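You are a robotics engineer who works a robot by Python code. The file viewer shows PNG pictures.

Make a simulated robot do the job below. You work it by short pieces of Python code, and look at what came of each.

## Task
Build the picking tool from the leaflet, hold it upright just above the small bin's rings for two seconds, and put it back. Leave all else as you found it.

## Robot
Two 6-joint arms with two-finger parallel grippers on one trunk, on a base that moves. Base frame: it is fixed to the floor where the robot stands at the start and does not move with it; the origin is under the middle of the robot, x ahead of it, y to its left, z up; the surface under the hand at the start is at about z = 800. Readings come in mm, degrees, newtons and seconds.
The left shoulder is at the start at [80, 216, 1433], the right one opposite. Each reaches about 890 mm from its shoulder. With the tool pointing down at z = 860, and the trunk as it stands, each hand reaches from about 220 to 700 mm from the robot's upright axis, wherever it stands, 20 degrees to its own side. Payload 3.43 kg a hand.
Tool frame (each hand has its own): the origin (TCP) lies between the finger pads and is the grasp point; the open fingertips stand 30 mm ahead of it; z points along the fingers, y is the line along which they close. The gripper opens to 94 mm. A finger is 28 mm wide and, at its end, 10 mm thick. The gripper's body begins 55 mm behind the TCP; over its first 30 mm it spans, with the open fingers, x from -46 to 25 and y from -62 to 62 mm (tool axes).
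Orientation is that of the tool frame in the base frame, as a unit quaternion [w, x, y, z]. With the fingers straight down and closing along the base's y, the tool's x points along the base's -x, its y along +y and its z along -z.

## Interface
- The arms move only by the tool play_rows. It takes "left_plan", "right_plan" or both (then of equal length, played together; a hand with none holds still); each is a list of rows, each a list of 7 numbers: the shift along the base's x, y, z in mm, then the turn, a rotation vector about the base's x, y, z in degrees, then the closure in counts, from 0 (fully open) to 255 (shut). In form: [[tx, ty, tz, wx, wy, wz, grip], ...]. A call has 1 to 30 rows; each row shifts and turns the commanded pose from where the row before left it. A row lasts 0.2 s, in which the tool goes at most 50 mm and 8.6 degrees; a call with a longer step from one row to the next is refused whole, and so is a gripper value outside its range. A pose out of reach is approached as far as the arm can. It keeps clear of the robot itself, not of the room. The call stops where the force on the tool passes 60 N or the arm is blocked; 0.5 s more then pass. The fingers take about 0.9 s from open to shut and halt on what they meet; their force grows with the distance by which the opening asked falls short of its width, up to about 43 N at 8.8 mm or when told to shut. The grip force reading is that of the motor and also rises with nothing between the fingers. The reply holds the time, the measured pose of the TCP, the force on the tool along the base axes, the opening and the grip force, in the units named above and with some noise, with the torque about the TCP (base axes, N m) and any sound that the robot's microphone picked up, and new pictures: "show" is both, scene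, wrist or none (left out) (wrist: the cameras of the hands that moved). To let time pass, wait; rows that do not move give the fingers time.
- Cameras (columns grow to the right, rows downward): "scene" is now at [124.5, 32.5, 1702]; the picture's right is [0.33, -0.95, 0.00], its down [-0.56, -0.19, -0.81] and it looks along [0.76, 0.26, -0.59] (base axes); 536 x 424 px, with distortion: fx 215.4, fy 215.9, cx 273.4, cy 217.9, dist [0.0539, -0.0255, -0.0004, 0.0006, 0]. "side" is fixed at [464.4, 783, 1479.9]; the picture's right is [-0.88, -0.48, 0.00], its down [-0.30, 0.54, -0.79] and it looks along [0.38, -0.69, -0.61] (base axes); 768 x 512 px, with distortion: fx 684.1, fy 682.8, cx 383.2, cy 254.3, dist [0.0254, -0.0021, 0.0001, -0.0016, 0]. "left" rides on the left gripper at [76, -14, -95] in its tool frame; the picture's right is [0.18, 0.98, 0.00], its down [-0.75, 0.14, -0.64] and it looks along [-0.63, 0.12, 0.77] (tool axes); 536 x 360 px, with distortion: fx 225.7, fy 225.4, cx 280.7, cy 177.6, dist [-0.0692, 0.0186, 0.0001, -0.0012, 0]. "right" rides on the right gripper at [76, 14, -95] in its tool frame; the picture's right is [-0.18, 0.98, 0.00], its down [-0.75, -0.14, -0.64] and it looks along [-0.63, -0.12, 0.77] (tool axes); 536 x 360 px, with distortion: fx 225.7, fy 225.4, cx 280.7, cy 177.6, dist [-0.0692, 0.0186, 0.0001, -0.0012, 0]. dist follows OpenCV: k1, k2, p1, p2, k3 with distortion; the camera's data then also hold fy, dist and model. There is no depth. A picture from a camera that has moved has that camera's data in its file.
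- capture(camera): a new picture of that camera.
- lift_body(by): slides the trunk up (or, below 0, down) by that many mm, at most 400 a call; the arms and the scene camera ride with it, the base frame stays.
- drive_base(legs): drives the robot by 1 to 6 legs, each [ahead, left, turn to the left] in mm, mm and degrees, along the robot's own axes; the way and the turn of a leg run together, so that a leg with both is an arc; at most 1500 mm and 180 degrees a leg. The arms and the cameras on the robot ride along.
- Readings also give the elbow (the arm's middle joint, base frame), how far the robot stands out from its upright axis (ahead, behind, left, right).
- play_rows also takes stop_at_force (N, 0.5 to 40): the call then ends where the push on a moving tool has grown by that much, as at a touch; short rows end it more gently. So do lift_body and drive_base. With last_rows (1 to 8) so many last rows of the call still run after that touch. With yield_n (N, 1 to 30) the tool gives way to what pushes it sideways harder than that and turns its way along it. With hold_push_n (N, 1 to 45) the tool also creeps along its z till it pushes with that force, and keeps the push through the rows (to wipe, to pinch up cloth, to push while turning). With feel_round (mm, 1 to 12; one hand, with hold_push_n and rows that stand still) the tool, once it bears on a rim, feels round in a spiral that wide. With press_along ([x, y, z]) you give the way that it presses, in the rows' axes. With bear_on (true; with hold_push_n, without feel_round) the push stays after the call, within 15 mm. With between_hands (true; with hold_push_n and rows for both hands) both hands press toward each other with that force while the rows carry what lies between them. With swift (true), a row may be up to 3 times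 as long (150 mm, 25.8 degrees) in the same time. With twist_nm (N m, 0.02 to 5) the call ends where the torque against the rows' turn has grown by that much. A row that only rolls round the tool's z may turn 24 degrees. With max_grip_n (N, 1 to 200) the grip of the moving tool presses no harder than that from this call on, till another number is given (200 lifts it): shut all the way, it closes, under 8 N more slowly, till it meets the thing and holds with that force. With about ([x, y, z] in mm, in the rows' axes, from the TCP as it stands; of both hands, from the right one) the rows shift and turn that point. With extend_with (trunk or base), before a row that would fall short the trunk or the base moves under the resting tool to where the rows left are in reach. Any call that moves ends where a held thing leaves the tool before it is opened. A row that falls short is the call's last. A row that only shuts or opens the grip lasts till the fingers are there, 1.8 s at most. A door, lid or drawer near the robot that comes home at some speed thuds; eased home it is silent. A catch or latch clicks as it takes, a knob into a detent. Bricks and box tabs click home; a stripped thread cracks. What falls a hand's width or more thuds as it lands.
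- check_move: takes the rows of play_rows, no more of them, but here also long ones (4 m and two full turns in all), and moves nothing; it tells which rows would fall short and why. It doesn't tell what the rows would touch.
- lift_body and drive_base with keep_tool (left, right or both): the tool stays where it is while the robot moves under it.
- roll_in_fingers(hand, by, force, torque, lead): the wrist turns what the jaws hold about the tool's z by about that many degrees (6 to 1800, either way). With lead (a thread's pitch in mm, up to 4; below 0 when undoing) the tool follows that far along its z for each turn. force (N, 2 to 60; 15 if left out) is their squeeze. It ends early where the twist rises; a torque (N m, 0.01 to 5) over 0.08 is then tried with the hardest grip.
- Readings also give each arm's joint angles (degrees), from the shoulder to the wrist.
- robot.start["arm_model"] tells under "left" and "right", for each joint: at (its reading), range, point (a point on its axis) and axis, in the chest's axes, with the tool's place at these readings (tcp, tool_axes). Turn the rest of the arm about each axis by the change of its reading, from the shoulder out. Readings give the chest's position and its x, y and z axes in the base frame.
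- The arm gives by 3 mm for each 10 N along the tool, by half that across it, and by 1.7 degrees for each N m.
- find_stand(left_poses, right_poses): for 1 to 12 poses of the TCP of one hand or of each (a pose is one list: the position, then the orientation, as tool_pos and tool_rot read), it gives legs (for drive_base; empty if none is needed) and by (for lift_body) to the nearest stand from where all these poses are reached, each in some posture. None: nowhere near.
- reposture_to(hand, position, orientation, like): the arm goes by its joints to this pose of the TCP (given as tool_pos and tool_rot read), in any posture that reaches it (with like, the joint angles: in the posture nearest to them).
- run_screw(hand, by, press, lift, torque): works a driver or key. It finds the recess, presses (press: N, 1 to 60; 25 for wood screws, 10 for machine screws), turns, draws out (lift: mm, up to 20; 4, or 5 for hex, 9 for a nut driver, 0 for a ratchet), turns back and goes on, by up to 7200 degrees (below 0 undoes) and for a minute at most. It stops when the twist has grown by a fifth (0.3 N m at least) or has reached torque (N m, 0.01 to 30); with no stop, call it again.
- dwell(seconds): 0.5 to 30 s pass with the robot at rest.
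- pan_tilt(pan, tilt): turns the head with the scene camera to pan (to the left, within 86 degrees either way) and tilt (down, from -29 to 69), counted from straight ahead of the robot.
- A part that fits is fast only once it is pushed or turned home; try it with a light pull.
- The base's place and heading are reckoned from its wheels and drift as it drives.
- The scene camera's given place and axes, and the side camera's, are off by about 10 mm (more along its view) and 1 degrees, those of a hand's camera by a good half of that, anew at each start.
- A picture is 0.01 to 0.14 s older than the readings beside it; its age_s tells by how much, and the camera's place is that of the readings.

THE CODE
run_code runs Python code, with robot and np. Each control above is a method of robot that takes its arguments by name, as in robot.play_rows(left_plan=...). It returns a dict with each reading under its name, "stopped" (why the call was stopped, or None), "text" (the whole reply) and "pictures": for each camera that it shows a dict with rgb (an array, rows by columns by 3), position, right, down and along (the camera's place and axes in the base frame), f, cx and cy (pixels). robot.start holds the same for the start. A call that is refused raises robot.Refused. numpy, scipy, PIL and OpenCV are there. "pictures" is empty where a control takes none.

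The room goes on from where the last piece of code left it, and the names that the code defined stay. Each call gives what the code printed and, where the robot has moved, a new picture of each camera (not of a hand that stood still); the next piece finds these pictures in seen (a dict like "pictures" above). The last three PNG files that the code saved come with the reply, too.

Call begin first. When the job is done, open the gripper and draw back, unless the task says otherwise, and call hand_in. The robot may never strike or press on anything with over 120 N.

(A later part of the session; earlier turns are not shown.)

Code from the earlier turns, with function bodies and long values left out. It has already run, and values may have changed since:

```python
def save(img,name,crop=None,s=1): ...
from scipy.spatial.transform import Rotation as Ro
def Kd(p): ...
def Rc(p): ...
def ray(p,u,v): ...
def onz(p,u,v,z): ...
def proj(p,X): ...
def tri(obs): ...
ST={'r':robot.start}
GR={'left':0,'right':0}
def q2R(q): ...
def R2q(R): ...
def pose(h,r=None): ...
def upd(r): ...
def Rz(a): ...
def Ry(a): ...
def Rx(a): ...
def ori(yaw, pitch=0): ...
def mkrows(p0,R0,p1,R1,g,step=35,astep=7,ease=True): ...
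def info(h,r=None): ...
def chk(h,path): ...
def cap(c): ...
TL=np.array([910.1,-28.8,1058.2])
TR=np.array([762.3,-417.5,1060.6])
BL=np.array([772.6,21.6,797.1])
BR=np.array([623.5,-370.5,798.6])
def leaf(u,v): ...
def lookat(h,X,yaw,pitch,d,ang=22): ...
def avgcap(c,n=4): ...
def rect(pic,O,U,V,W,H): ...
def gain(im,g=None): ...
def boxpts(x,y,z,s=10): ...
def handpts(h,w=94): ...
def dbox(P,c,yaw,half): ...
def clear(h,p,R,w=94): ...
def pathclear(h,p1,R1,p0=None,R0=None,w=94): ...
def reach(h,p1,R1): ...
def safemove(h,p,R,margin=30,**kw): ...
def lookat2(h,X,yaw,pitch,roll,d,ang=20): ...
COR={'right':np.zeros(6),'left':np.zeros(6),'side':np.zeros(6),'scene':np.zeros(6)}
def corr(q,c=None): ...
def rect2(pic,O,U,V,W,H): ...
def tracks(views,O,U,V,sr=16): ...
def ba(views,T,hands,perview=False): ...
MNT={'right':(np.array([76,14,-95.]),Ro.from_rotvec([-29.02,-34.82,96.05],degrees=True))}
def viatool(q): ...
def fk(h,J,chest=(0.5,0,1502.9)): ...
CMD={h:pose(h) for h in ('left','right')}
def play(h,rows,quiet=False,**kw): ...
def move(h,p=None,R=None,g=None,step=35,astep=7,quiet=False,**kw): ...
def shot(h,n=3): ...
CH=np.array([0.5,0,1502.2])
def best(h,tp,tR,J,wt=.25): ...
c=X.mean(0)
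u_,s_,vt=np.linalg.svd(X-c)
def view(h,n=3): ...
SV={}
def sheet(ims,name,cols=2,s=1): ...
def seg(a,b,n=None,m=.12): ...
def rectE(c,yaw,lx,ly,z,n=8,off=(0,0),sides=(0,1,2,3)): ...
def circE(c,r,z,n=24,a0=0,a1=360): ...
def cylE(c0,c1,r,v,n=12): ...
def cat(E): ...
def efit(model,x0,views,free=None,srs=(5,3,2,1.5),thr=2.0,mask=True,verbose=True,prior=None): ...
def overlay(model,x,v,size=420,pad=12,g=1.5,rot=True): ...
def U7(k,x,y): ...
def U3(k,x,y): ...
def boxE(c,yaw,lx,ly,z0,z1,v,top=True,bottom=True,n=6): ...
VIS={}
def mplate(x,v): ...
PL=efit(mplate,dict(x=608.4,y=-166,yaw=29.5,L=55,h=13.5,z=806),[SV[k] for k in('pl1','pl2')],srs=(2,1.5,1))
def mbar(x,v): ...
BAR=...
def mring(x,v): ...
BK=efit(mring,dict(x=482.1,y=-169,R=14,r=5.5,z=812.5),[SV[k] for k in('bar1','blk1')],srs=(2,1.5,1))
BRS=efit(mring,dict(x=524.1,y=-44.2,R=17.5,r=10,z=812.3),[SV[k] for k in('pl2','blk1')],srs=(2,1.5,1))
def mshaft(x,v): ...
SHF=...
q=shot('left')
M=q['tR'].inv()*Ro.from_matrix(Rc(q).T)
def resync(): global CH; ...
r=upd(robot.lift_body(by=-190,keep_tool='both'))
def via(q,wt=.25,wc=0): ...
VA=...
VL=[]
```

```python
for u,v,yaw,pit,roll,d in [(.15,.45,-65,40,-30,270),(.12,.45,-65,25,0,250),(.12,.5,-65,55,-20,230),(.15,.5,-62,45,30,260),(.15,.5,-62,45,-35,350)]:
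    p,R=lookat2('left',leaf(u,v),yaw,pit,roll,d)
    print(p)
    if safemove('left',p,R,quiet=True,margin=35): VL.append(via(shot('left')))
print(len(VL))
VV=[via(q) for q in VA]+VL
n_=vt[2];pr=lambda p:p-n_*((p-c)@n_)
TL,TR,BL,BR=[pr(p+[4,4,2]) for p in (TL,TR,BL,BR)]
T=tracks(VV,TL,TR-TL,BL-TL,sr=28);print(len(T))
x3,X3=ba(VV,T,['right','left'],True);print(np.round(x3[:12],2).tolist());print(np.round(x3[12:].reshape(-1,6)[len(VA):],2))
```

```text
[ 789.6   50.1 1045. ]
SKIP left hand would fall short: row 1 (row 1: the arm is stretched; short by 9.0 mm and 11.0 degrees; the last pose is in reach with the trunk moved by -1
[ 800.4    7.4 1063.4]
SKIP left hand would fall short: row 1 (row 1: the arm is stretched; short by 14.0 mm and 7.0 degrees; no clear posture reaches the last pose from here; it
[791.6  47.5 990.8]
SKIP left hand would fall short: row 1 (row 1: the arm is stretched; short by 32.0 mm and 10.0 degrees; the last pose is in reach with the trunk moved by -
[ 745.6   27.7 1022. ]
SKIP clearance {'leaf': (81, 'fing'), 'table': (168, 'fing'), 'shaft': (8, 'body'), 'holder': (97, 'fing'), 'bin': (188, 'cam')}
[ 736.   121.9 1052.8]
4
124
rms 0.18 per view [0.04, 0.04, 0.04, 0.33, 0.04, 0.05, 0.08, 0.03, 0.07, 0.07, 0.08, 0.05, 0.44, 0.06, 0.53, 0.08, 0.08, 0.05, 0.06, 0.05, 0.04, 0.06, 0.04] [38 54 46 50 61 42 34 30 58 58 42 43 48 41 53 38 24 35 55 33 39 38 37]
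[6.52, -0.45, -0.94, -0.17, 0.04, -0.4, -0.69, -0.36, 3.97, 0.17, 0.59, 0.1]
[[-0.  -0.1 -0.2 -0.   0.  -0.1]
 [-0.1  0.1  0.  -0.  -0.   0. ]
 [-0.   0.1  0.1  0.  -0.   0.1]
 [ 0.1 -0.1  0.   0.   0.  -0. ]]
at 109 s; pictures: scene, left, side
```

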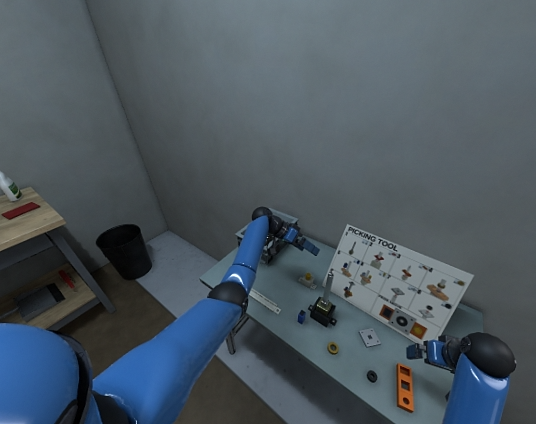

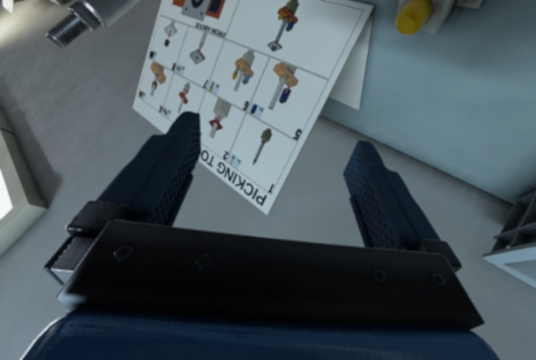

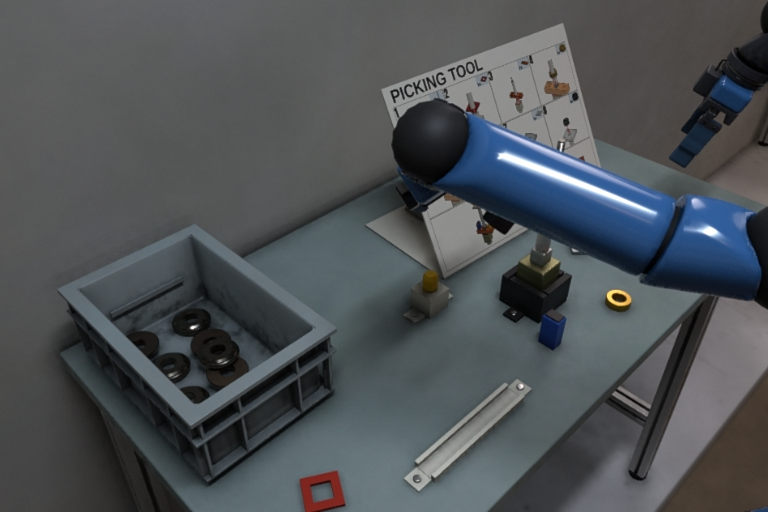

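```python
COR['left']=x3[6:12].copy()
safemove('left',[690,200,1040],ori(-40,45),quiet=True)
for name,X_,yaw,pit,d,ang in [('yp1',[766,94,850],-50,35,190,22),('yp2',[766,94,850],-15,35,190,22),('bl1',[588,83,840],-70,25,190,22),('bl2',[588,83,840],-25,30,190,22),('red1',[740,430,803],15,25,210,22),('red2',[740,430,803],50,30,200,22)]:
    p,R=lookat2('left',X_,yaw,pit,0,d,ang)
    print(name,p)
    if name=='red1': safemove('left',[600,330,960],ori(0,30),quiet=True)
    if safemove('left',p,R,quiet=True,margin=25): SV[name]=view('left')
sheet([gain(SV[k]['rgb'][:240],1.3) for k in ('yp1','yp2','bl1','bl2','red1','red2') if k in SV],'a.png',2,1.5)
```

```text
yp1 [739.6 126.9 919. ]
yp2 [725.5 105.8 919. ]
bl1 [578.7 111.1 915.3]
SKIP clearance {'leaf': (79, 'fing'), 'table': (82, 'fing'), 'shaft': (29, 'fing'), 'holder': (9, 'fing'), 'bin': (131, 'fing')}
bl2 [555.7  99.1 912.4]
SKIP clearance {'leaf': (79, 'fing'), 'table': (79, 'fing'), 'shaft': (18, 'fing'), 'holder': (7, 'fing'), 'bin': (131, 'fing')}
red1 [697.4 418.1 891.9]
red2 [711.6 396.5 881.6]
at 123 s; pictures: scene, left, side, a.png
```

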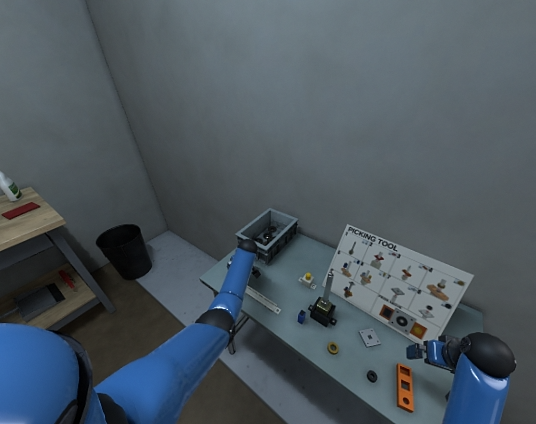

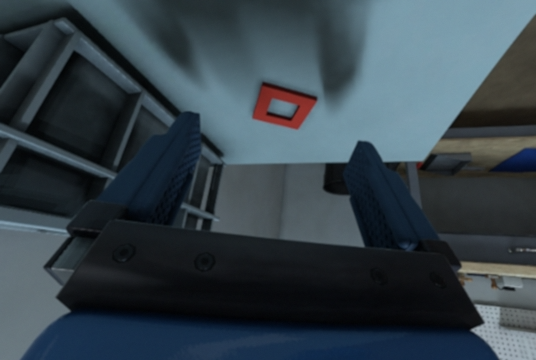

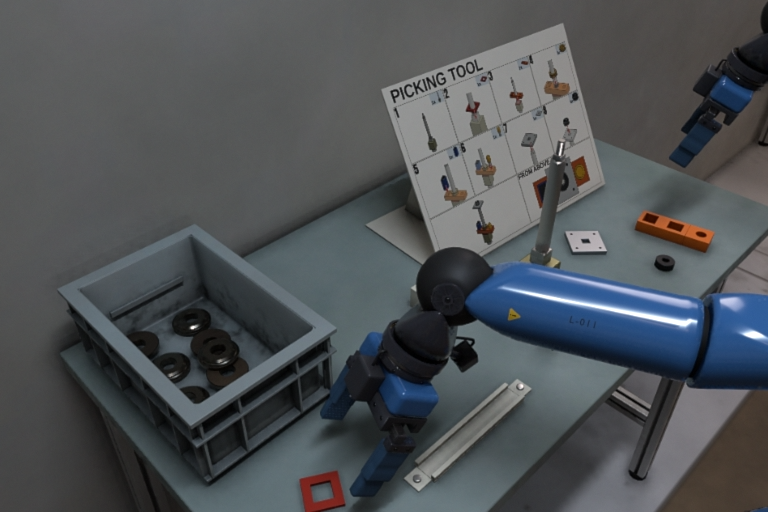

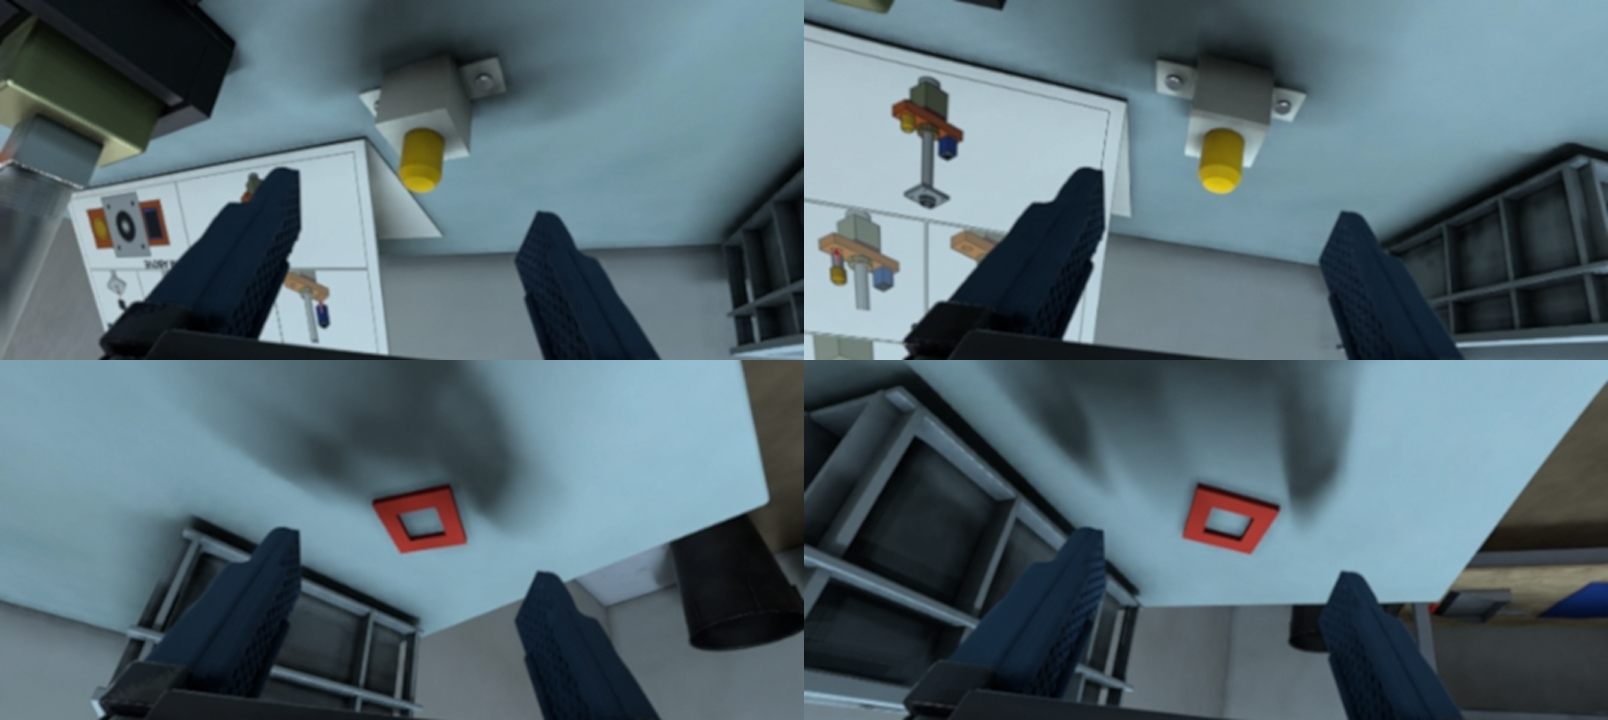

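```python
def sideview(n=4):
    q=avgcap('side',n);q['hand']='side';return corr(q)
q=avgcap('side',4);q['hand']='side'
COR['side']=np.zeros(6)
known=np.array([[608.3,-165.8,806.5],[525.15,-44.2,812.5],[482.8,-169.7,812.9],[638.5,10,1069.5],[766,93.7,863.5],[588.4,83.2,852.2],[609.8,-5.3,876]])
print(proj(q,known))
Xr,e=tri([(SV['red1'],421/1.5,(523-360)/1.5),(SV['red2'],(1231-804)/1.5,(523-360)/1.5)]);print(Xr,e)
print([onz(SV['red2'],(a-804)/1.5,(b-360)/1.5,804) for a,b in((1198,489),(1279,510),(1251,554),(1183,537))])
def mred(x,v):
    c=(x['x'],x['y']);return rectE(c,x['yaw'],x['L'],x['L'],x['z'])+rectE(c,x['yaw'],x['h'],x['h'],x['z'],5)
C4=np.array([onz(SV['red2'],(a-804)/1.5,(b-360)/1.5,804) for a,b in((1198,489),(1279,510),(1251,554),(1183,537))])
d=C4[3]-C4[0]+C4[2]-C4[1];yw=np.degrees(np.arctan2(d[1],d[0]))
RED=efit(mred,dict(x=C4[:,0].mean(),y=C4[:,1].mean(),yaw=yw,L=44,h=23,z=804),[SV['red1'],SV['red2']],srs=(2,1.5,1))
sheet([overlay(mred,RED,SV[k]) for k in('red1','red2')],'a.png',2)
```

```text
[[584.3 241.1]
 [618.1 297.6]
 [665.  259.5]
 [559.2 139.2]
 [430.6 272.9]
 [553.4 315.5]
 [560.6 260.9]]
[734.5 430.6 805.5] [0.6, 0.6]
[array([736.8, 402.3, 804. ]), array([706.9, 432.4, 804. ]), array([738.3, 463.3, 804. ]), array([767.7, 431.2, 804. ])]
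{'x': 738.55, 'y': 432.64, 'yaw': 43.39, 'L': 44.0, 'h': 23.36, 'z': 802.98} mad 0.09 n 107
at 123 s; pictures: a.png
```

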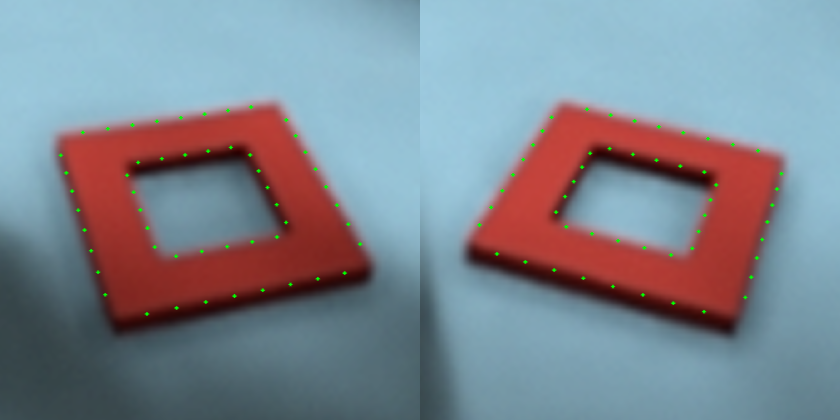

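```python
print('rail',onz(q,417,479,802),onz(q,520,387,802))
def gw(w): return int(round(255*(1-w/94.)))
def ahead(yaw): return Rz(yaw).apply([1,0,0])
def tcp_for(c,zlow,yaw,pit,fwd=0):
    # TCP so that the fingers' lowest corner lies at height zlow, fwd mm behind point c
    t=np.radians(pit);a=30*np.sin(t)-14*np.cos(t) if pit>3 else 0
    return np.array([c[0],c[1],zlow+30*np.cos(t)+14*np.sin(t)])-ahead(yaw)*(a+fwd)
R=ori(RED['yaw'],43);p=tcp_for((RED['x'],RED['y']),825,RED['yaw'],43,4);print(p,clear('left',p-[0,0,25],R,64))
move('left',p,R,g=gw(64))
SV['red3']=view('left')
RED=efit(mred,RED,[SV['red1'],SV['red2'],SV['red3']],srs=(3,2,1.5,1))
sheet([overlay(mred,RED,SV[k]) for k in('red1','red2','red3')],'a.png',3)
```

```text
rail [650.3 364.4 802. ] [594.5 178.9 802. ]
[728.2 422.9 856.5] {'leaf': (292, 'cam'), 'table': (0, 'fing'), 'shaft': (223, 'body'), 'holder': (210, 'body'), 'bin': (38, 'fing')}
left t 124.4 p [727.  422.8 855.5] z [0.497, 0.465, -0.733] y [-0.685, 0.729, -0.001] F [-1.0, 0.0, -0.4] T [0.0, 0.02, -0.02] w 63.8 gf 0.2 J [11.5, 36.7, 0.0, 46.6, -28.8, -48.7, 44.5]  
{'x': 737.83, 'y': 432.01, 'yaw': 43.29, 'L': 43.61, 'h': 23.53, 'z': 803.86} mad 0.17 n 137
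at 125 s; pictures: scene, left, side, a.png
```

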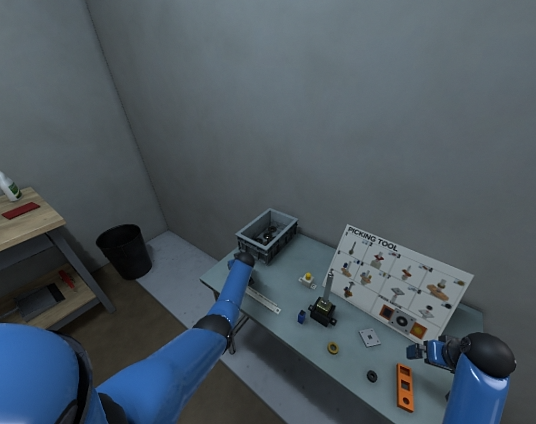

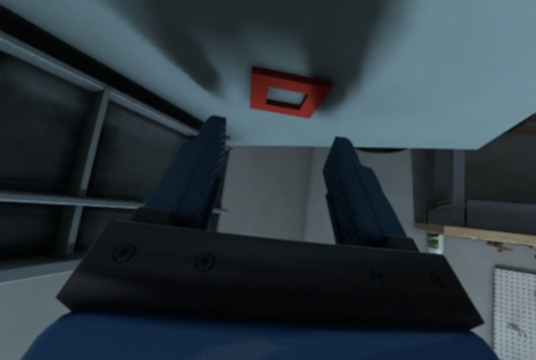

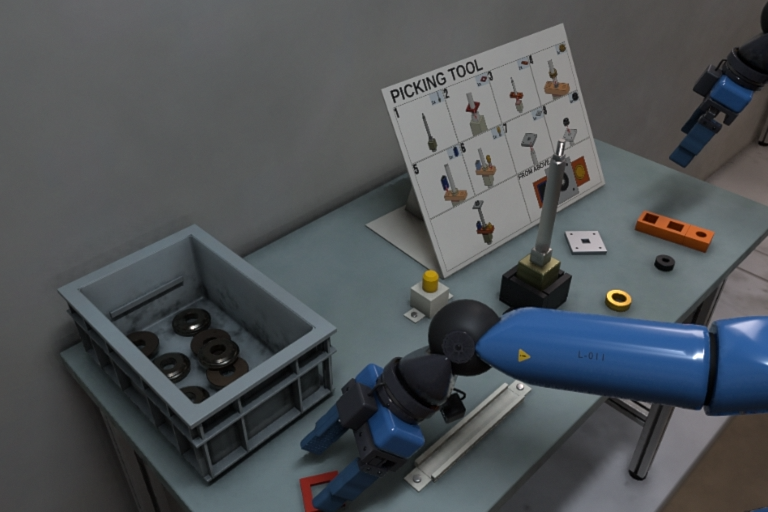

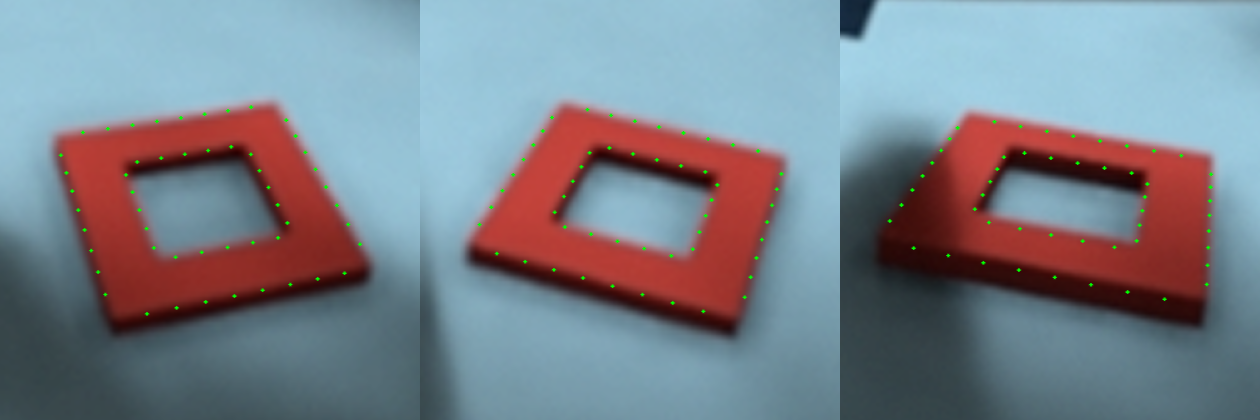

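```python
def now(h): return best(h,*pose(h),ST['r'][h+'_joint angles'])
def rel(h,d=(0,0,0),w=(0,0,0),n=1,g=None,tail=0,quiet=False,**kw):
    if g is not None: GR[h]=g
    rows=[[*map(float,np.array(d)/n),*map(float,np.array(w)/n),GR[h]] for i in range(n)]+[[0,0,0,0,0,0,GR[h]]]*tail
    return play(h,rows,quiet=quiet,**kw)
def goto(h,p,R=None,tol=.35,it=2,**kw):
    # closed loop on the best pose estimate
    for i in range(it+1):
        p0,R0=now(h);R=R if R is not None else R0
        if i and np.linalg.norm(p-p0)<tol and (R*R0.inv()).magnitude()<np.radians(.15): break
        CMD[h]=(p0,R0); r=move(h,p,R,quiet=True,**kw)
        if r['stopped']: break
    info(h);print('   err',now(h)[0]-p,np.round((now(h)[1]*R.inv()).as_rotvec(degrees=True),2).tolist())
    return ST['r']
R=ori(RED['yaw'],43);p=tcp_for((RED['x'],RED['y']),808,RED['yaw'],43,4)
goto('left',p,R,step=10,stop_at_force=5)
r=rel('left',(0,0,-14),n=20,stop_at_force=2.5);print(r['text']);print(now('left')[0],now('left')[0][2]-31.49)
```

```text
left t 127.2 p [726.2 420.5 840.4] z [0.492, 0.469, -0.733] y [-0.689, 0.725, 0.001] F [-0.3, 0.0, -0.7] T [0.0, 0.03, 0.01] w 63.8 gf 0.0 J [11.3, 37.5, 0.0, 42.3, -30.4, -45.8, 47.0]  
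   err [-0.8 -1.7  0.4] [-0.04, 0.05, 0.22]
(cmd resync)
left t 130.6 p [728.5 421.3 831.3] z [0.495, 0.47, -0.731] y [-0.689, 0.725, -0.0] F [-0.1, 0.1, 0.7] T [0.0, -0.01, 0.0] w 63.8 gf 0.0 J [11.3, 38.9, 0.0, 38.0, -31.9, -43.3, 49.1] STOP stopped in row 14 (left hand): the force on the tool changed by as much as was asked; the commanded pose now lies on the row's line, as far along as the tool got
time_s: 130.6
left_tool_pos: [728.5, 421.3, 831.3]
left_tool_rot: [0.341, -0.345, 0.864, 0.136]
left_wrist_force: [-0.1, 0.1, 0.7]
left_ft_torque: [0.0, -0.01, 0.0]
left_grip_width: 63.8
left_gripper_force: 0.0
left_joint angles: [11.3, 38.9, 0.0, 38.0, -31.9, -43.3, 49.1]
left_elbow: [327.3, 264.8, 1090.6]
right_tool_pos: [500.8, -284.4, 976.8]
right_tool_rot: [0.178, -0.001, 0.984, 0.001]
right_wrist_force: [-0.9, -0.5, -0.4]
right_ft_torque: [-0.02, 0.01, 0.03]
right_grip_width: 93.9
right_gripper_force: 0.1
right_joint angles: [11.1, 8.2, 0.0, 121.6, 4.2, -109.8, -9.1]
right_elbow: [166.2, -232.7, 995.3]
left joints allow a turn about the tool's z of: [220.0, -120.0]
trunk travel left (down, up): [-680.0, 160.0]
robot x, y, heading: [3.0, 0.1, 0.1]
stands out: [779.0, 332.0, 473.0, 346.0]
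chest position: [0.9, 0.4, 1348.4]
chest axes: [[1.0, -0.0001, 0.0001], [0.0001, 1.0, 0.0002], [-0.0001, -0.0002, 1.0]]
head pan, tilt: [19.0, 36.3]
stopped in row 14 (left hand): the force on the tool changed by as much as was asked; the commanded pose now lies on the row's line, as far along as the tool got
[728.3 420.9 830.8] 799.2780659074351
at 131 s; pictures: scene, left, side
```

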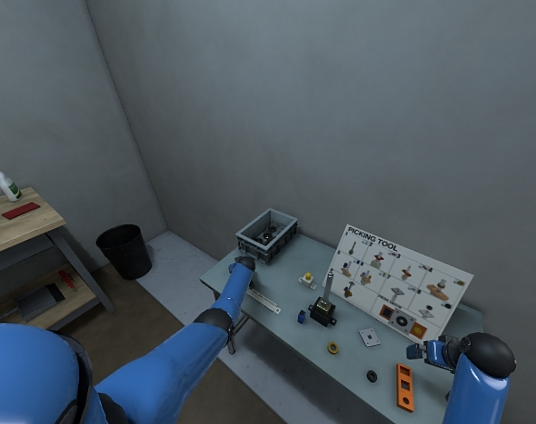

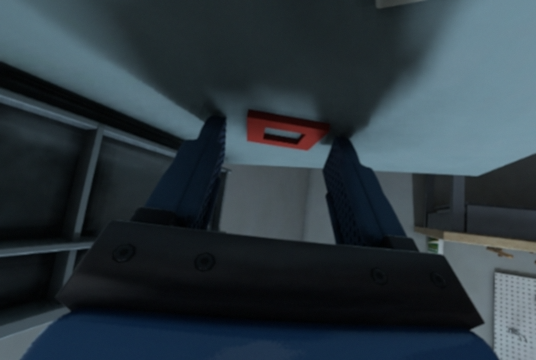

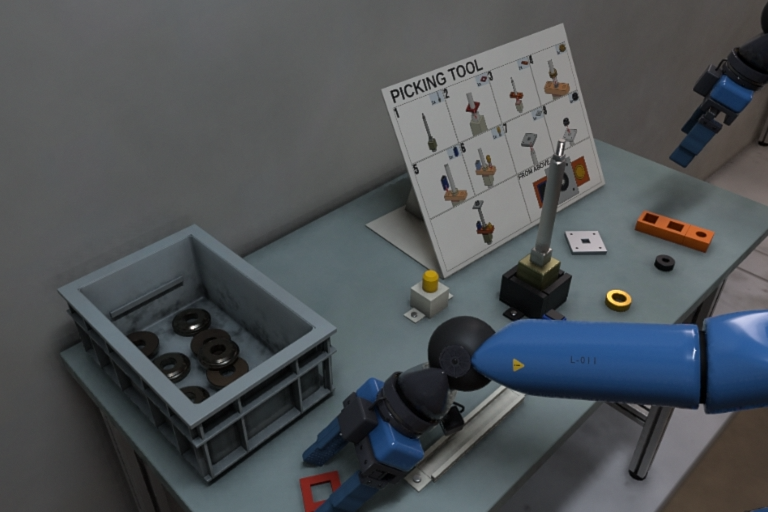

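```python
SV['red4']=view('left')
rel('left',(0,0,0.2),g=gw(50),tail=2)
rel('left',g=255,max_grip_n=25)
print(robot.dwell(seconds=.6)['left_mean force'])
SV['red5']=view('left')
rel('left',(0,0,30),n=6)
SV['red6']=view('left')
sheet([gain(SV[k]['rgb'][80:180,210:360][::-1,::-1],1.6) for k in('red4','red5','red6')],'a.png',3,4)
```

```text
left t 132.2 p [728.5 421.3 831.3] z [0.496, 0.47, -0.73] y [-0.687, 0.726, 0.0] F [-0.7, 1.4, 1.5] T [-0.02, 0.01, 0.02] w 50.1 gf 0.0 J [11.3, 38.9, 0.0, 38.1, -31.9, -43.4, 49.0]  
left t 133.4 p [729.  421.2 831.3] z [0.496, 0.47, -0.73] y [-0.687, 0.726, 0.0] F [-0.6, -0.4, 0.2] T [0.0, -0.03, 0.04] w 43.1 gf 25.0 J [11.3, 39.0, 0.0, 37.9, -32.0, -43.2, 49.2]  
[0.02, 0.53, 1.34]
left t 136.1 p [727.7 421.  861.9] z [0.494, 0.47, -0.732] y [-0.689, 0.725, 0.0] F [-0.2, 0.8, 0.0] T [0.0, -0.01, 0.0] w 43.1 gf 25.9 J [11.3, 36.3, 0.0, 48.5, -28.2, -50.1, 43.6]
at 137 s; pictures: scene, left, side, a.png
```

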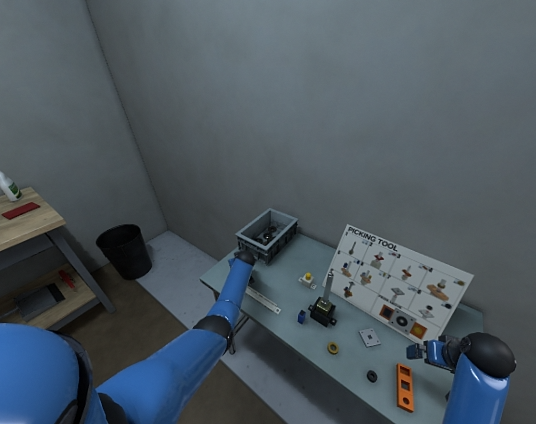

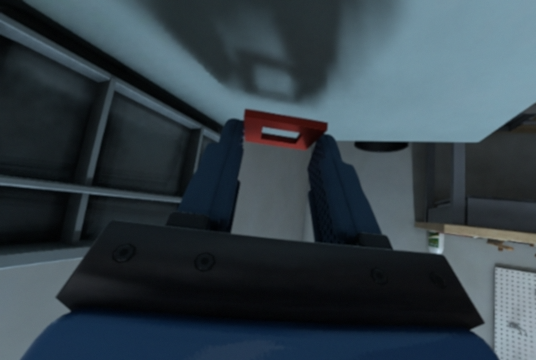

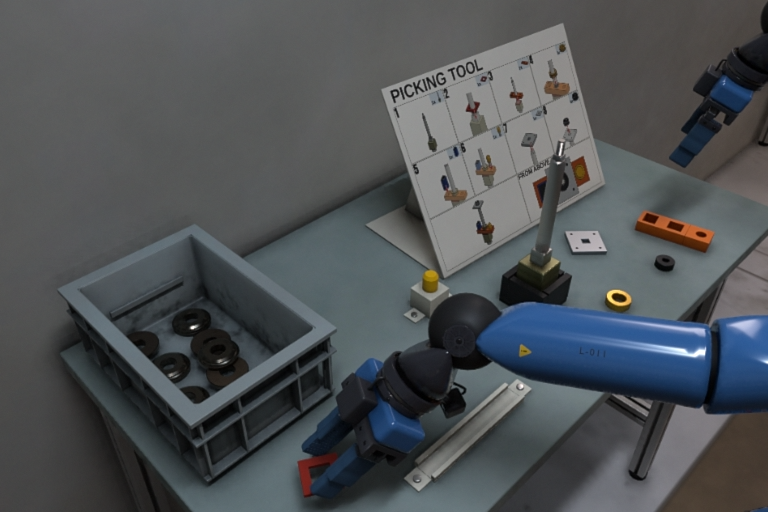

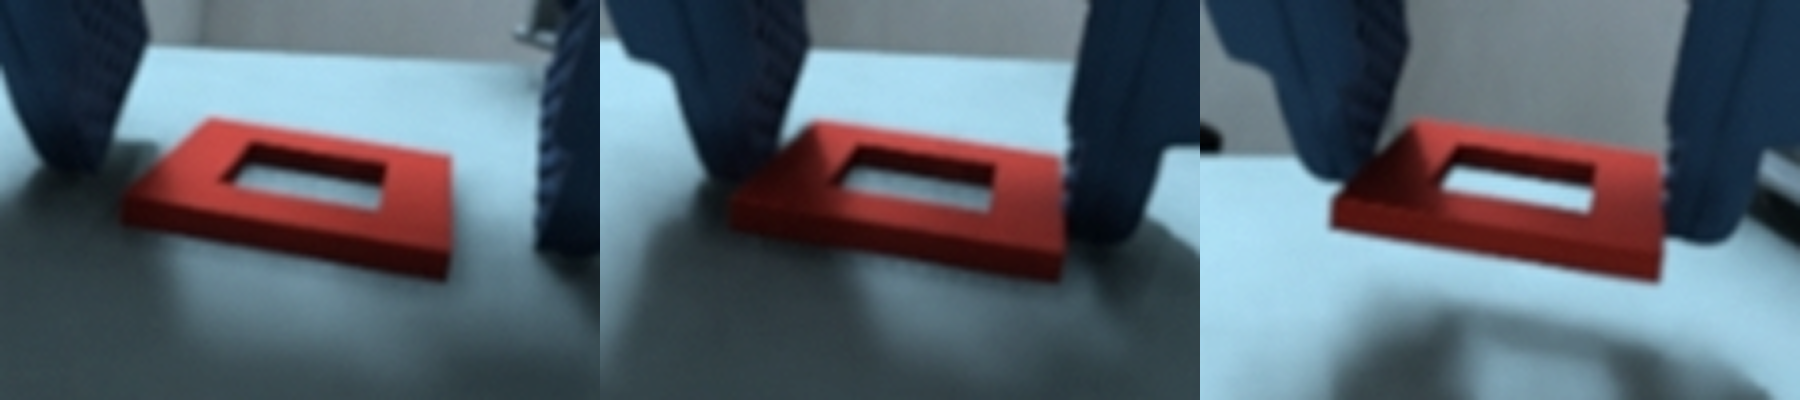

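```python
def inhand(v,p,R): return v['bR'].inv().apply(np.array(p)-v['bp']),v['bR'].inv()*R
def xf(E,p,R): return [(R.apply(P)+p,R.apply(T_)) for P,T_ in E]
def P6(x): return np.array([x['x'],x['y'],x['z']]),Rz(x['yaw'])*Ry(x.get('ry',0))*Rx(x.get('rx',0))
def D6(p,R):
    e=R.as_euler('ZYX',degrees=True);return dict(x=p[0],y=p[1],z=p[2],yaw=e[0],ry=e[1],rx=e[2])
def mred6(x,v):
    E=rectE((0,0),0,44,44,0)+rectE((0,0),0,23.4,23.4,0,5)+rectE((0,0),0,44,44,-4,sides=(2,))+rectE((0,0),0,23.4,23.4,-4,5,sides=(0,))
    return xf(E,*P6(x))
for k in('red4','red5','red6'):
    v=dict(SV[k],mask=np.ones((360,536),np.uint8));x0=dict(x=737.8,y=432,z=803.8+(30 if k=='red6' else 0),yaw=43.3,ry=0,rx=0)
    x=efit(mred6,x0,[v],srs=(2.5,1.5,1));print(inhand(v,*P6(x))[0])
print('from table',inhand(SV['red5'],[737.8,432,803.8],Rz(43.3))[0])
HOLD={'left':inhand(v,*P6(x))}
sheet([overlay(mred6,x,v)],'a.png',1)
_clear=clear
def clear(h,p,R,w=94):
    out=_clear(h,p,R,w)
    from scipy.spatial import cKDTree
    o='left' if h=='right' else 'right';po,Ro_=pose(o);Q=cKDTree(Ro_.apply(np.vstack(list(handpts(o,ST['r'][o+'_grip_width']).values())))+po)
    for k,P in handpts(h,w).items():
        P=R.apply(P)+p
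        d={'other':Q.query(P)[0].min()}
        for n,(c_,yw,hf) in OBS.items(): d[n]=dbox(P,c_,yw,hf).min()
        for a,b in d.items():
            if b<out.get(a,(1e9,))[0]: out[a]=(round(float(b)),k)
    return out
OBS={'blue':([588.4,83.2,826],-10,[15,15,27]),'ypin':([766,94,832],-17,[18,18,33])}
def place(h,p,R):
    t,Q=HOLD[h];Rt=R*Q.inv();return np.array(p)-Rt.apply(t),Rt
YS=-16.5
rel('left',(-30,-30,100),n=6,quiet=True)
p,R=place('left',[600,200,1100],Rz(0));safemove('left',p,R,step=25)
p,R=place('left',[638.5,10,1100],Rz(YS));print(p,clear('left',p,R,44));print(reach('left',p,R))
```

```text
{'x': 739.96, 'y': 433.37, 'z': 803.89, 'yaw': 43.39, 'ry': -0.02, 'rx': -0.02} mad 0.12 n 70
[ 6.3  0.9 31.5]
{'x': 740.15, 'y': 434.86, 'z': 803.68, 'yaw': 47.83, 'ry': -0.56, 'rx': 0.52} mad 0.13 n 52
[ 6.   2.3 32.2]
{'x': 742.79, 'y': 437.91, 'z': 830.08, 'yaw': 43.93, 'ry': 0.51, 'rx': 1.68} mad 0.17 n 31
[ 5.7  2.5 38.4]
from table [ 8.6  1.9 29.6]
left t 141.5 p [ 576.5  196.6 1134.1] z [0.686, -0.023, -0.727] y [0.006, 1.0, -0.026] F [-0.1, -0.5, 0.2] T [-0.03, 0.01, -0.01] w 43.1 gf 24.9 J [-2.2, 21.7, 0.0, 129.0, -0.1, -107.4, 2.3]  
[ 616.7   15.1 1131.9] {'leaf': (250, 'fing'), 'table': (300, 'fing'), 'shaft': (40, 'fing'), 'holder': (225, 'fing'), 'bin': (350, 'fing'), 'other': (208, 'body'), 'blue': (250, 'fing'), 'ypin': (261, 'fing')}
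(True, 'every row is in reach')
at 142 s; pictures: scene, left, side, a.png
```

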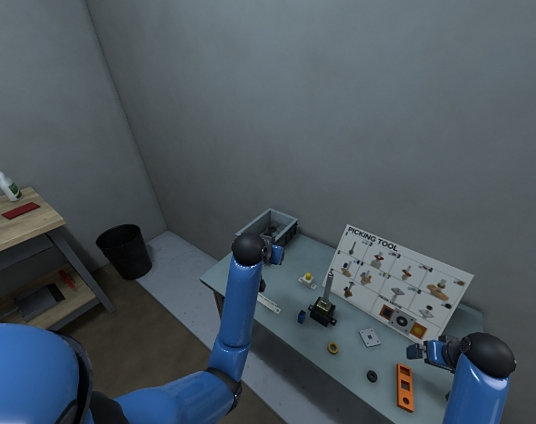

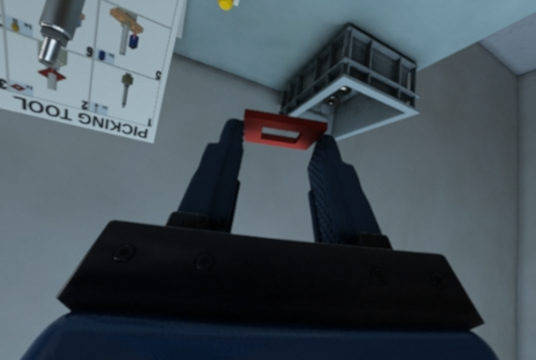

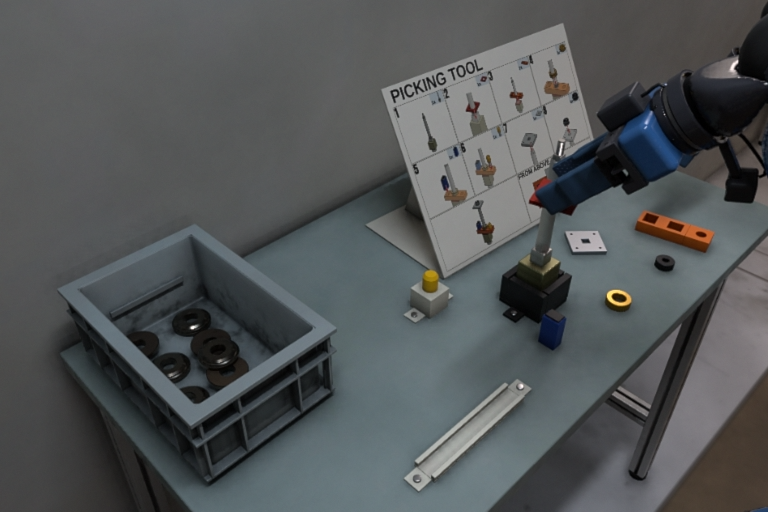

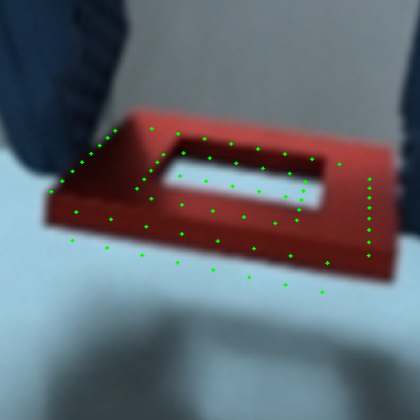

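```python
def frompose(v,t,Q): return D6(v['bp']+v['bR'].apply(t),v['bR']*Q)
Q0=SV['red5']['bR'].inv()*Rz(43.4)
ONES=np.ones((360,536),np.uint8)
vl=dict(view('left'),mask=ONES)
res=[]
for v in (dict(SV['red5'],mask=ONES),dict(SV['red6'],mask=ONES),vl):
    x0=frompose(v,[6.3,0,31.5],Q0);res.append(overlay(mred6,x0,v))
    x=efit(mred6,x0,[v],srs=(2,1.5,1),prior=dict(yaw=.5,rx=.5,ry=1));print(inhand(v,*P6(x))[0]);res.append(overlay(mred6,x,v))
sheet(res,'a.png',2)
```

```text
{'x': 739.05, 'y': 429.33, 'z': 805.32, 'yaw': 42.18, 'ry': 0.15, 'rx': -1.36} mad 0.13 n 68
[ 8.3 -0.9 27.9]
{'x': 741.53, 'y': 432.77, 'z': 834.56, 'yaw': 43.67, 'ry': -0.47, 'rx': -0.34} mad 0.13 n 66
[ 5.9 -0.4 32.1]
{'x': 593.87, 'y': 195.62, 'z': 1106.7, 'yaw': -0.31, 'ry': -0.55, 'rx': -2.1} mad 0.12 n 65
[ 6.1 -0.4 31.8]
at 142 s; pictures: scene, side, a.png
```

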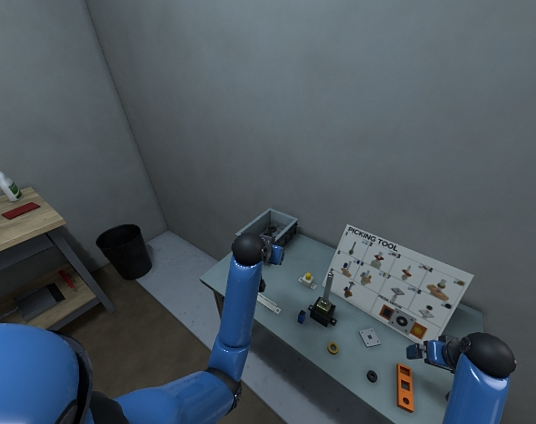

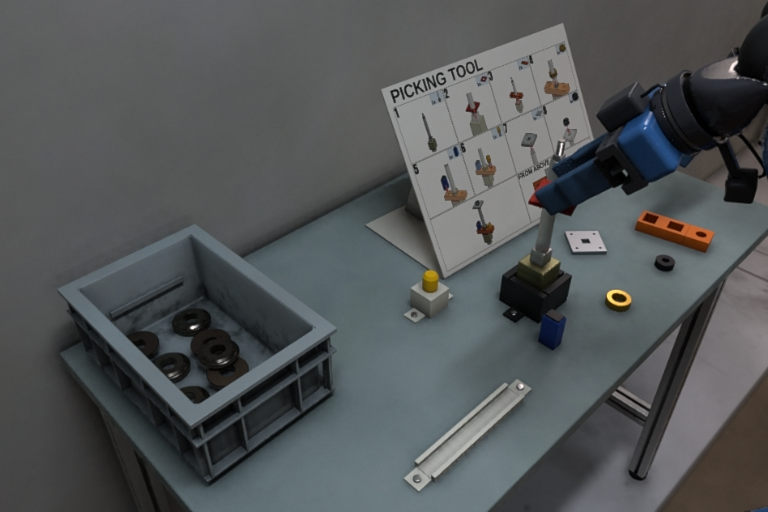

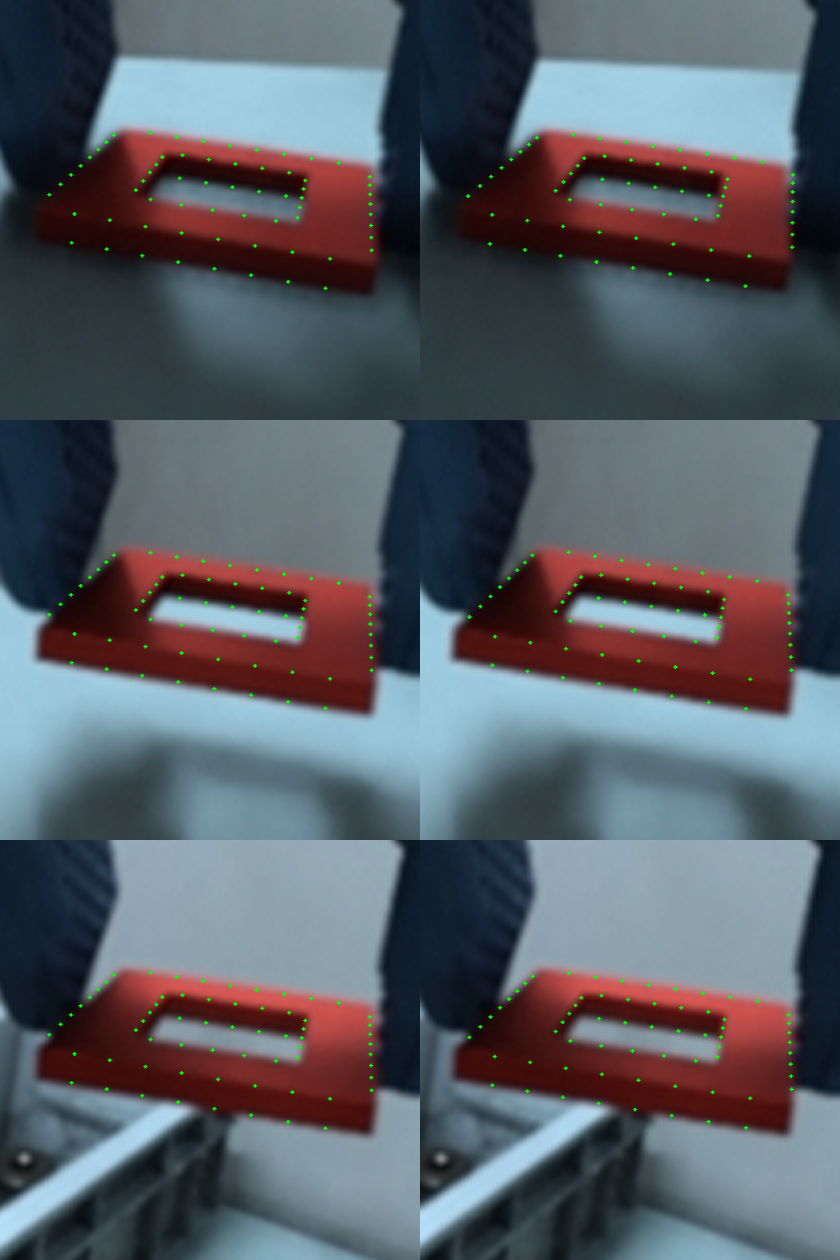

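```python
HOLD['left']=(np.array([7,0,30.8]),Q0)
p,R=place('left',[638.5,10,1100],Rz(YS));safemove('left',p,R,step=25)
p,R=place('left',[638.5,10,1085],Rz(YS));goto('left',p,R,step=8)
p,R=lookat2('right',[638,10,1070],80,50,0,250,22);print(p,pathclear('right',p,R))
safemove('right',p,R)
vr=view('right');vl=dict(view('left'),mask=ONES)
sheet([gain(v['rgb'][60:200,210:350][::-1,::-1],1.5) for v in(vl,vr)],'a.png',2,5)
```

```text
left t 144.5 p [ 625.2   10.7 1128.7] z [0.657, -0.195, -0.728] y [0.283, 0.959, -0.0] F [0.7, 0.4, -0.2] T [0.01, 0.02, 0.03] w 43.1 gf 25.5 J [-21.8, 30.0, 0.0, 111.3, -3.7, -98.2, 3.4]  
left t 147.0 p [ 622.5   15.1 1113.6] z [0.647, -0.187, -0.739] y [0.281, 0.96, 0.003] F [-0.1, 1.3, 0.0] T [0.04, 0.01, -0.02] w 43.1 gf 25.0 J [-21.5, 28.6, 0.0, 110.9, -3.5, -97.1, 3.3]  
   err [-0.5  0.6  1.1] [0.28, 0.53, 0.05]
[ 614.8 -103.3 1144.2] {'leaf': (159, 'fing'), 'table': (144, 'fing'), 'shaft': (111, 'fing'), 'holder': (208, 'fing'), 'bin': (452, 'fing'), 'other': (32, 'fing'), 'blue': (283, 'fing'), 'ypin': (316, 'fing')}
right t 150.3 p [ 614.8 -103.4 1143. ] z [0.131, 0.753, -0.644] y [-0.985, 0.174, 0.003] F [1.0, 1.4, 0.7] T [0.01, -0.02, -0.04] w 93.9 gf 0.1 J [4.8, 38.0, 0.0, 95.3, 56.0, -113.1, -51.8]
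at 151 s; pictures: scene, right, left, side, a.png
```

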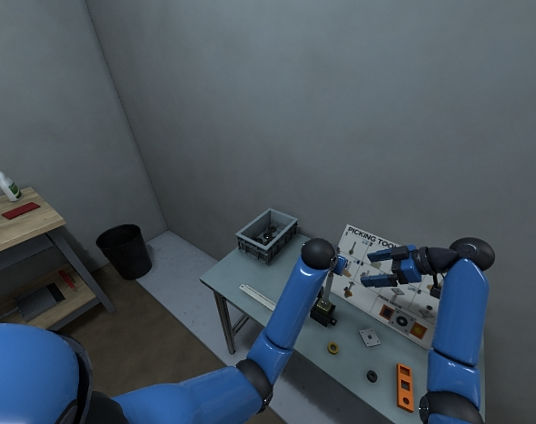

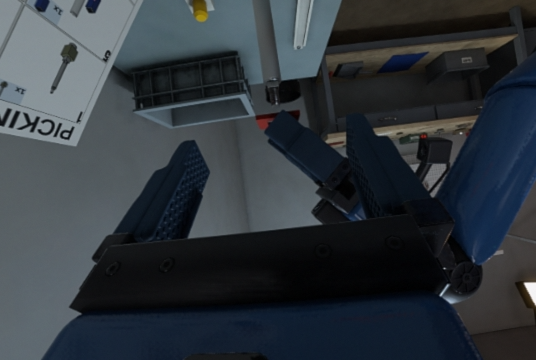

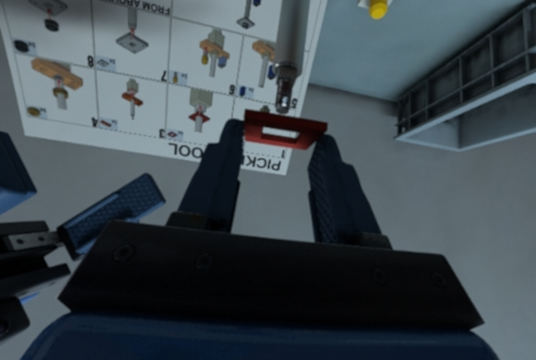

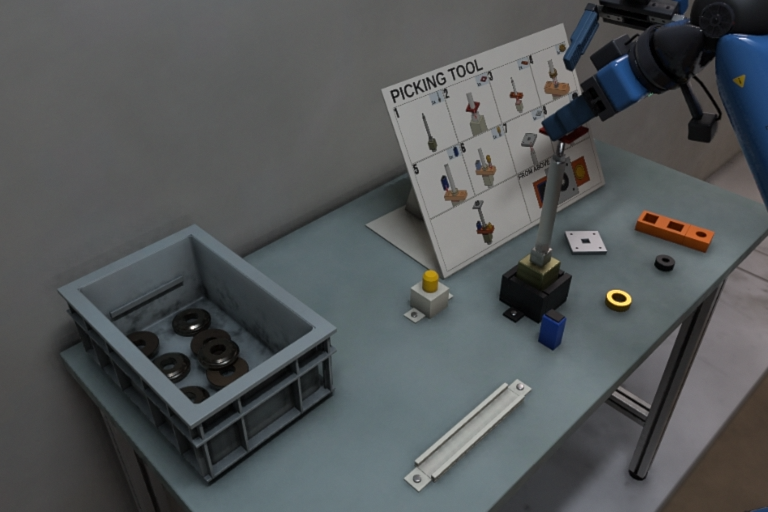

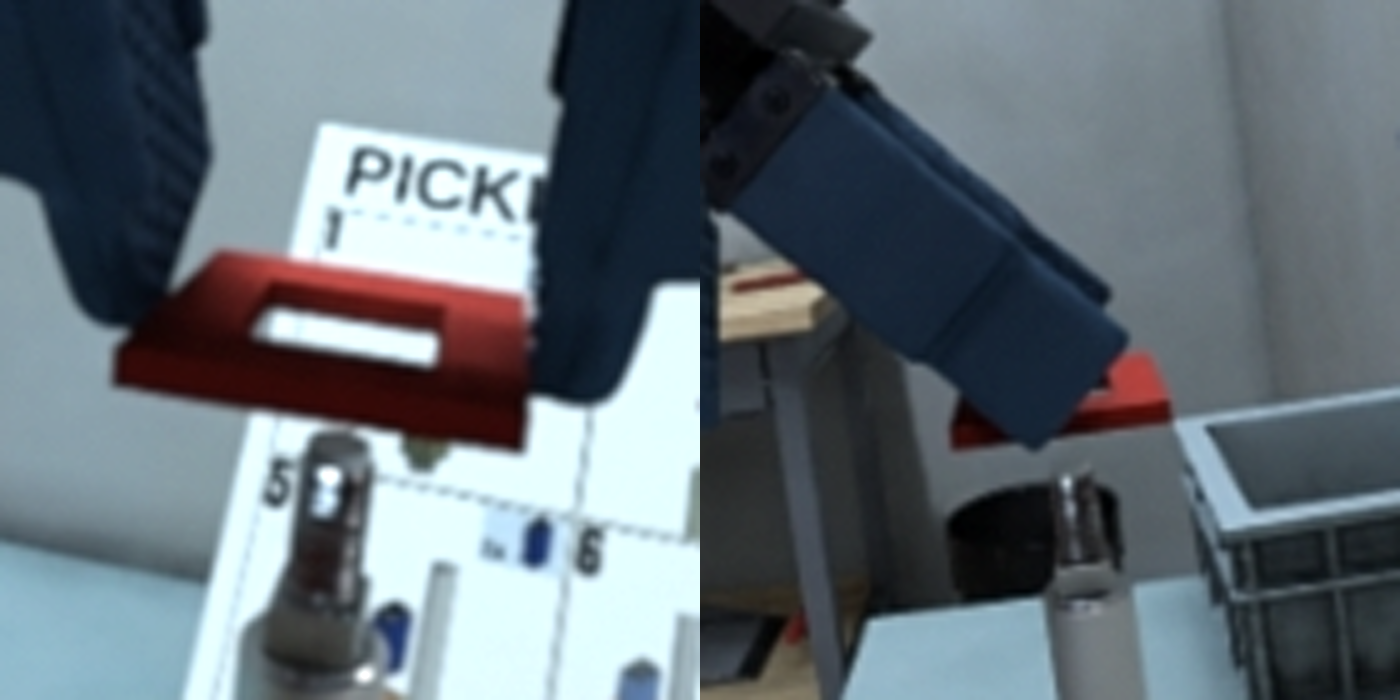

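```python
def Z5(v,x,y,x1=350,y1=200,s=5,w=700): return (v,x1-.5-(x%w)/s,y1-.5-y/s)
A=tri([Z5(vr,953,448),Z5(vl,522,451)]);print('near right bottom corner',A)
B=tri([Z5(vr,1171,398),Z5(vl,527,297)]);print('far right top',B)
C=tri([Z5(vr,1150,352),Z5(vl,218,250)]);print('far left top',C)
print('tip',tri([Z5(vr,1075,472),Z5(vl,338,443)]))
def mtop(x,v):
    c=lambda z:np.array([x['x']+x['tx']*(z-1040)/150,x['y']+x['ty']*(z-1040)/150,z])
    return cylE(c(x.get('z0',960)),c(x.get('z1',1036)),x['r'],v,20)
x=efit(mtop,dict(x=638.5,y=10,tx=0,ty=0,r=9.8),[vl,vr],free=['x','y','r'],srs=(3,2,1.5))
x2_=efit(mtop,dict(x=638.5,y=10,tx=0,ty=0,r=9.8),[vl,vr,SV['t1'],SV['t2'],SV['t3']],srs=(3,2,1.5))
f0=frompose(vl,*HOLD['left']);print(f0)
def mredside(x,v):
    if v['hand']=='left': return mred6(x,v)
    E=[seg((22,-22,0),(22,22,0)),seg((22,-22,-4),(2,-22,-4)),seg((-22,-22,-4),(-10,-22,-4),4),seg((22,-22,0),(22,-22,-4),3),seg((-22,-22,0),(-22,-22,-4),3)]
    return xf(E,*P6(x))
f=efit(mredside,f0,[vl,dict(vr,mask=ONES)],srs=(2,1.5,1),prior=dict(yaw=.5,rx=.5,ry=1));print(inhand(vl,*P6(f))[0])
sheet([overlay(mtop,x,vl),overlay(mtop,x,vr),overlay(mredside,f,vl),overlay(mredside,f,vr)],'a.png',4)
```

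```text
near right bottom corner (array([ 610.5,   -4.4, 1082.4]), [0.2, 0.2])
far right top (array([ 651.8,  -17. , 1086.2]), [0.1, 0.1])
far left top (array([ 664.6,   25.2, 1085.6]), [0.1, 0.1])
tip (array([ 638.4,    9. , 1068.3]), [1.0, 1.0])
{'x': 637.16, 'y': 9.28, 'tx': 0, 'ty': 0, 'r': 9.56} mad 0.12 n 67
{'x': 636.99, 'y': 9.03, 'tx': -1.28, 'ty': -2.24, 'r': 9.6} mad 0.25 n 187
{'x': np.float64(638.0733757240894), 'y': np.float64(10.67018752591876), 'z': np.float64(1085.578102902383), 'yaw': np.float64(-16.45207416524375), 'ry': np.float64(0.5892731721036962), 'rx': np.float64(0.12246087193206547)}
{'x': 637.52, 'y': 10.18, 'z': 1086.02, 'yaw': -15.89, 'ry': 0.87, 'rx': 0.04} mad 0.27 n 90
[ 7.  -0.6 30.2]
at 151 s; pictures: a.png
```

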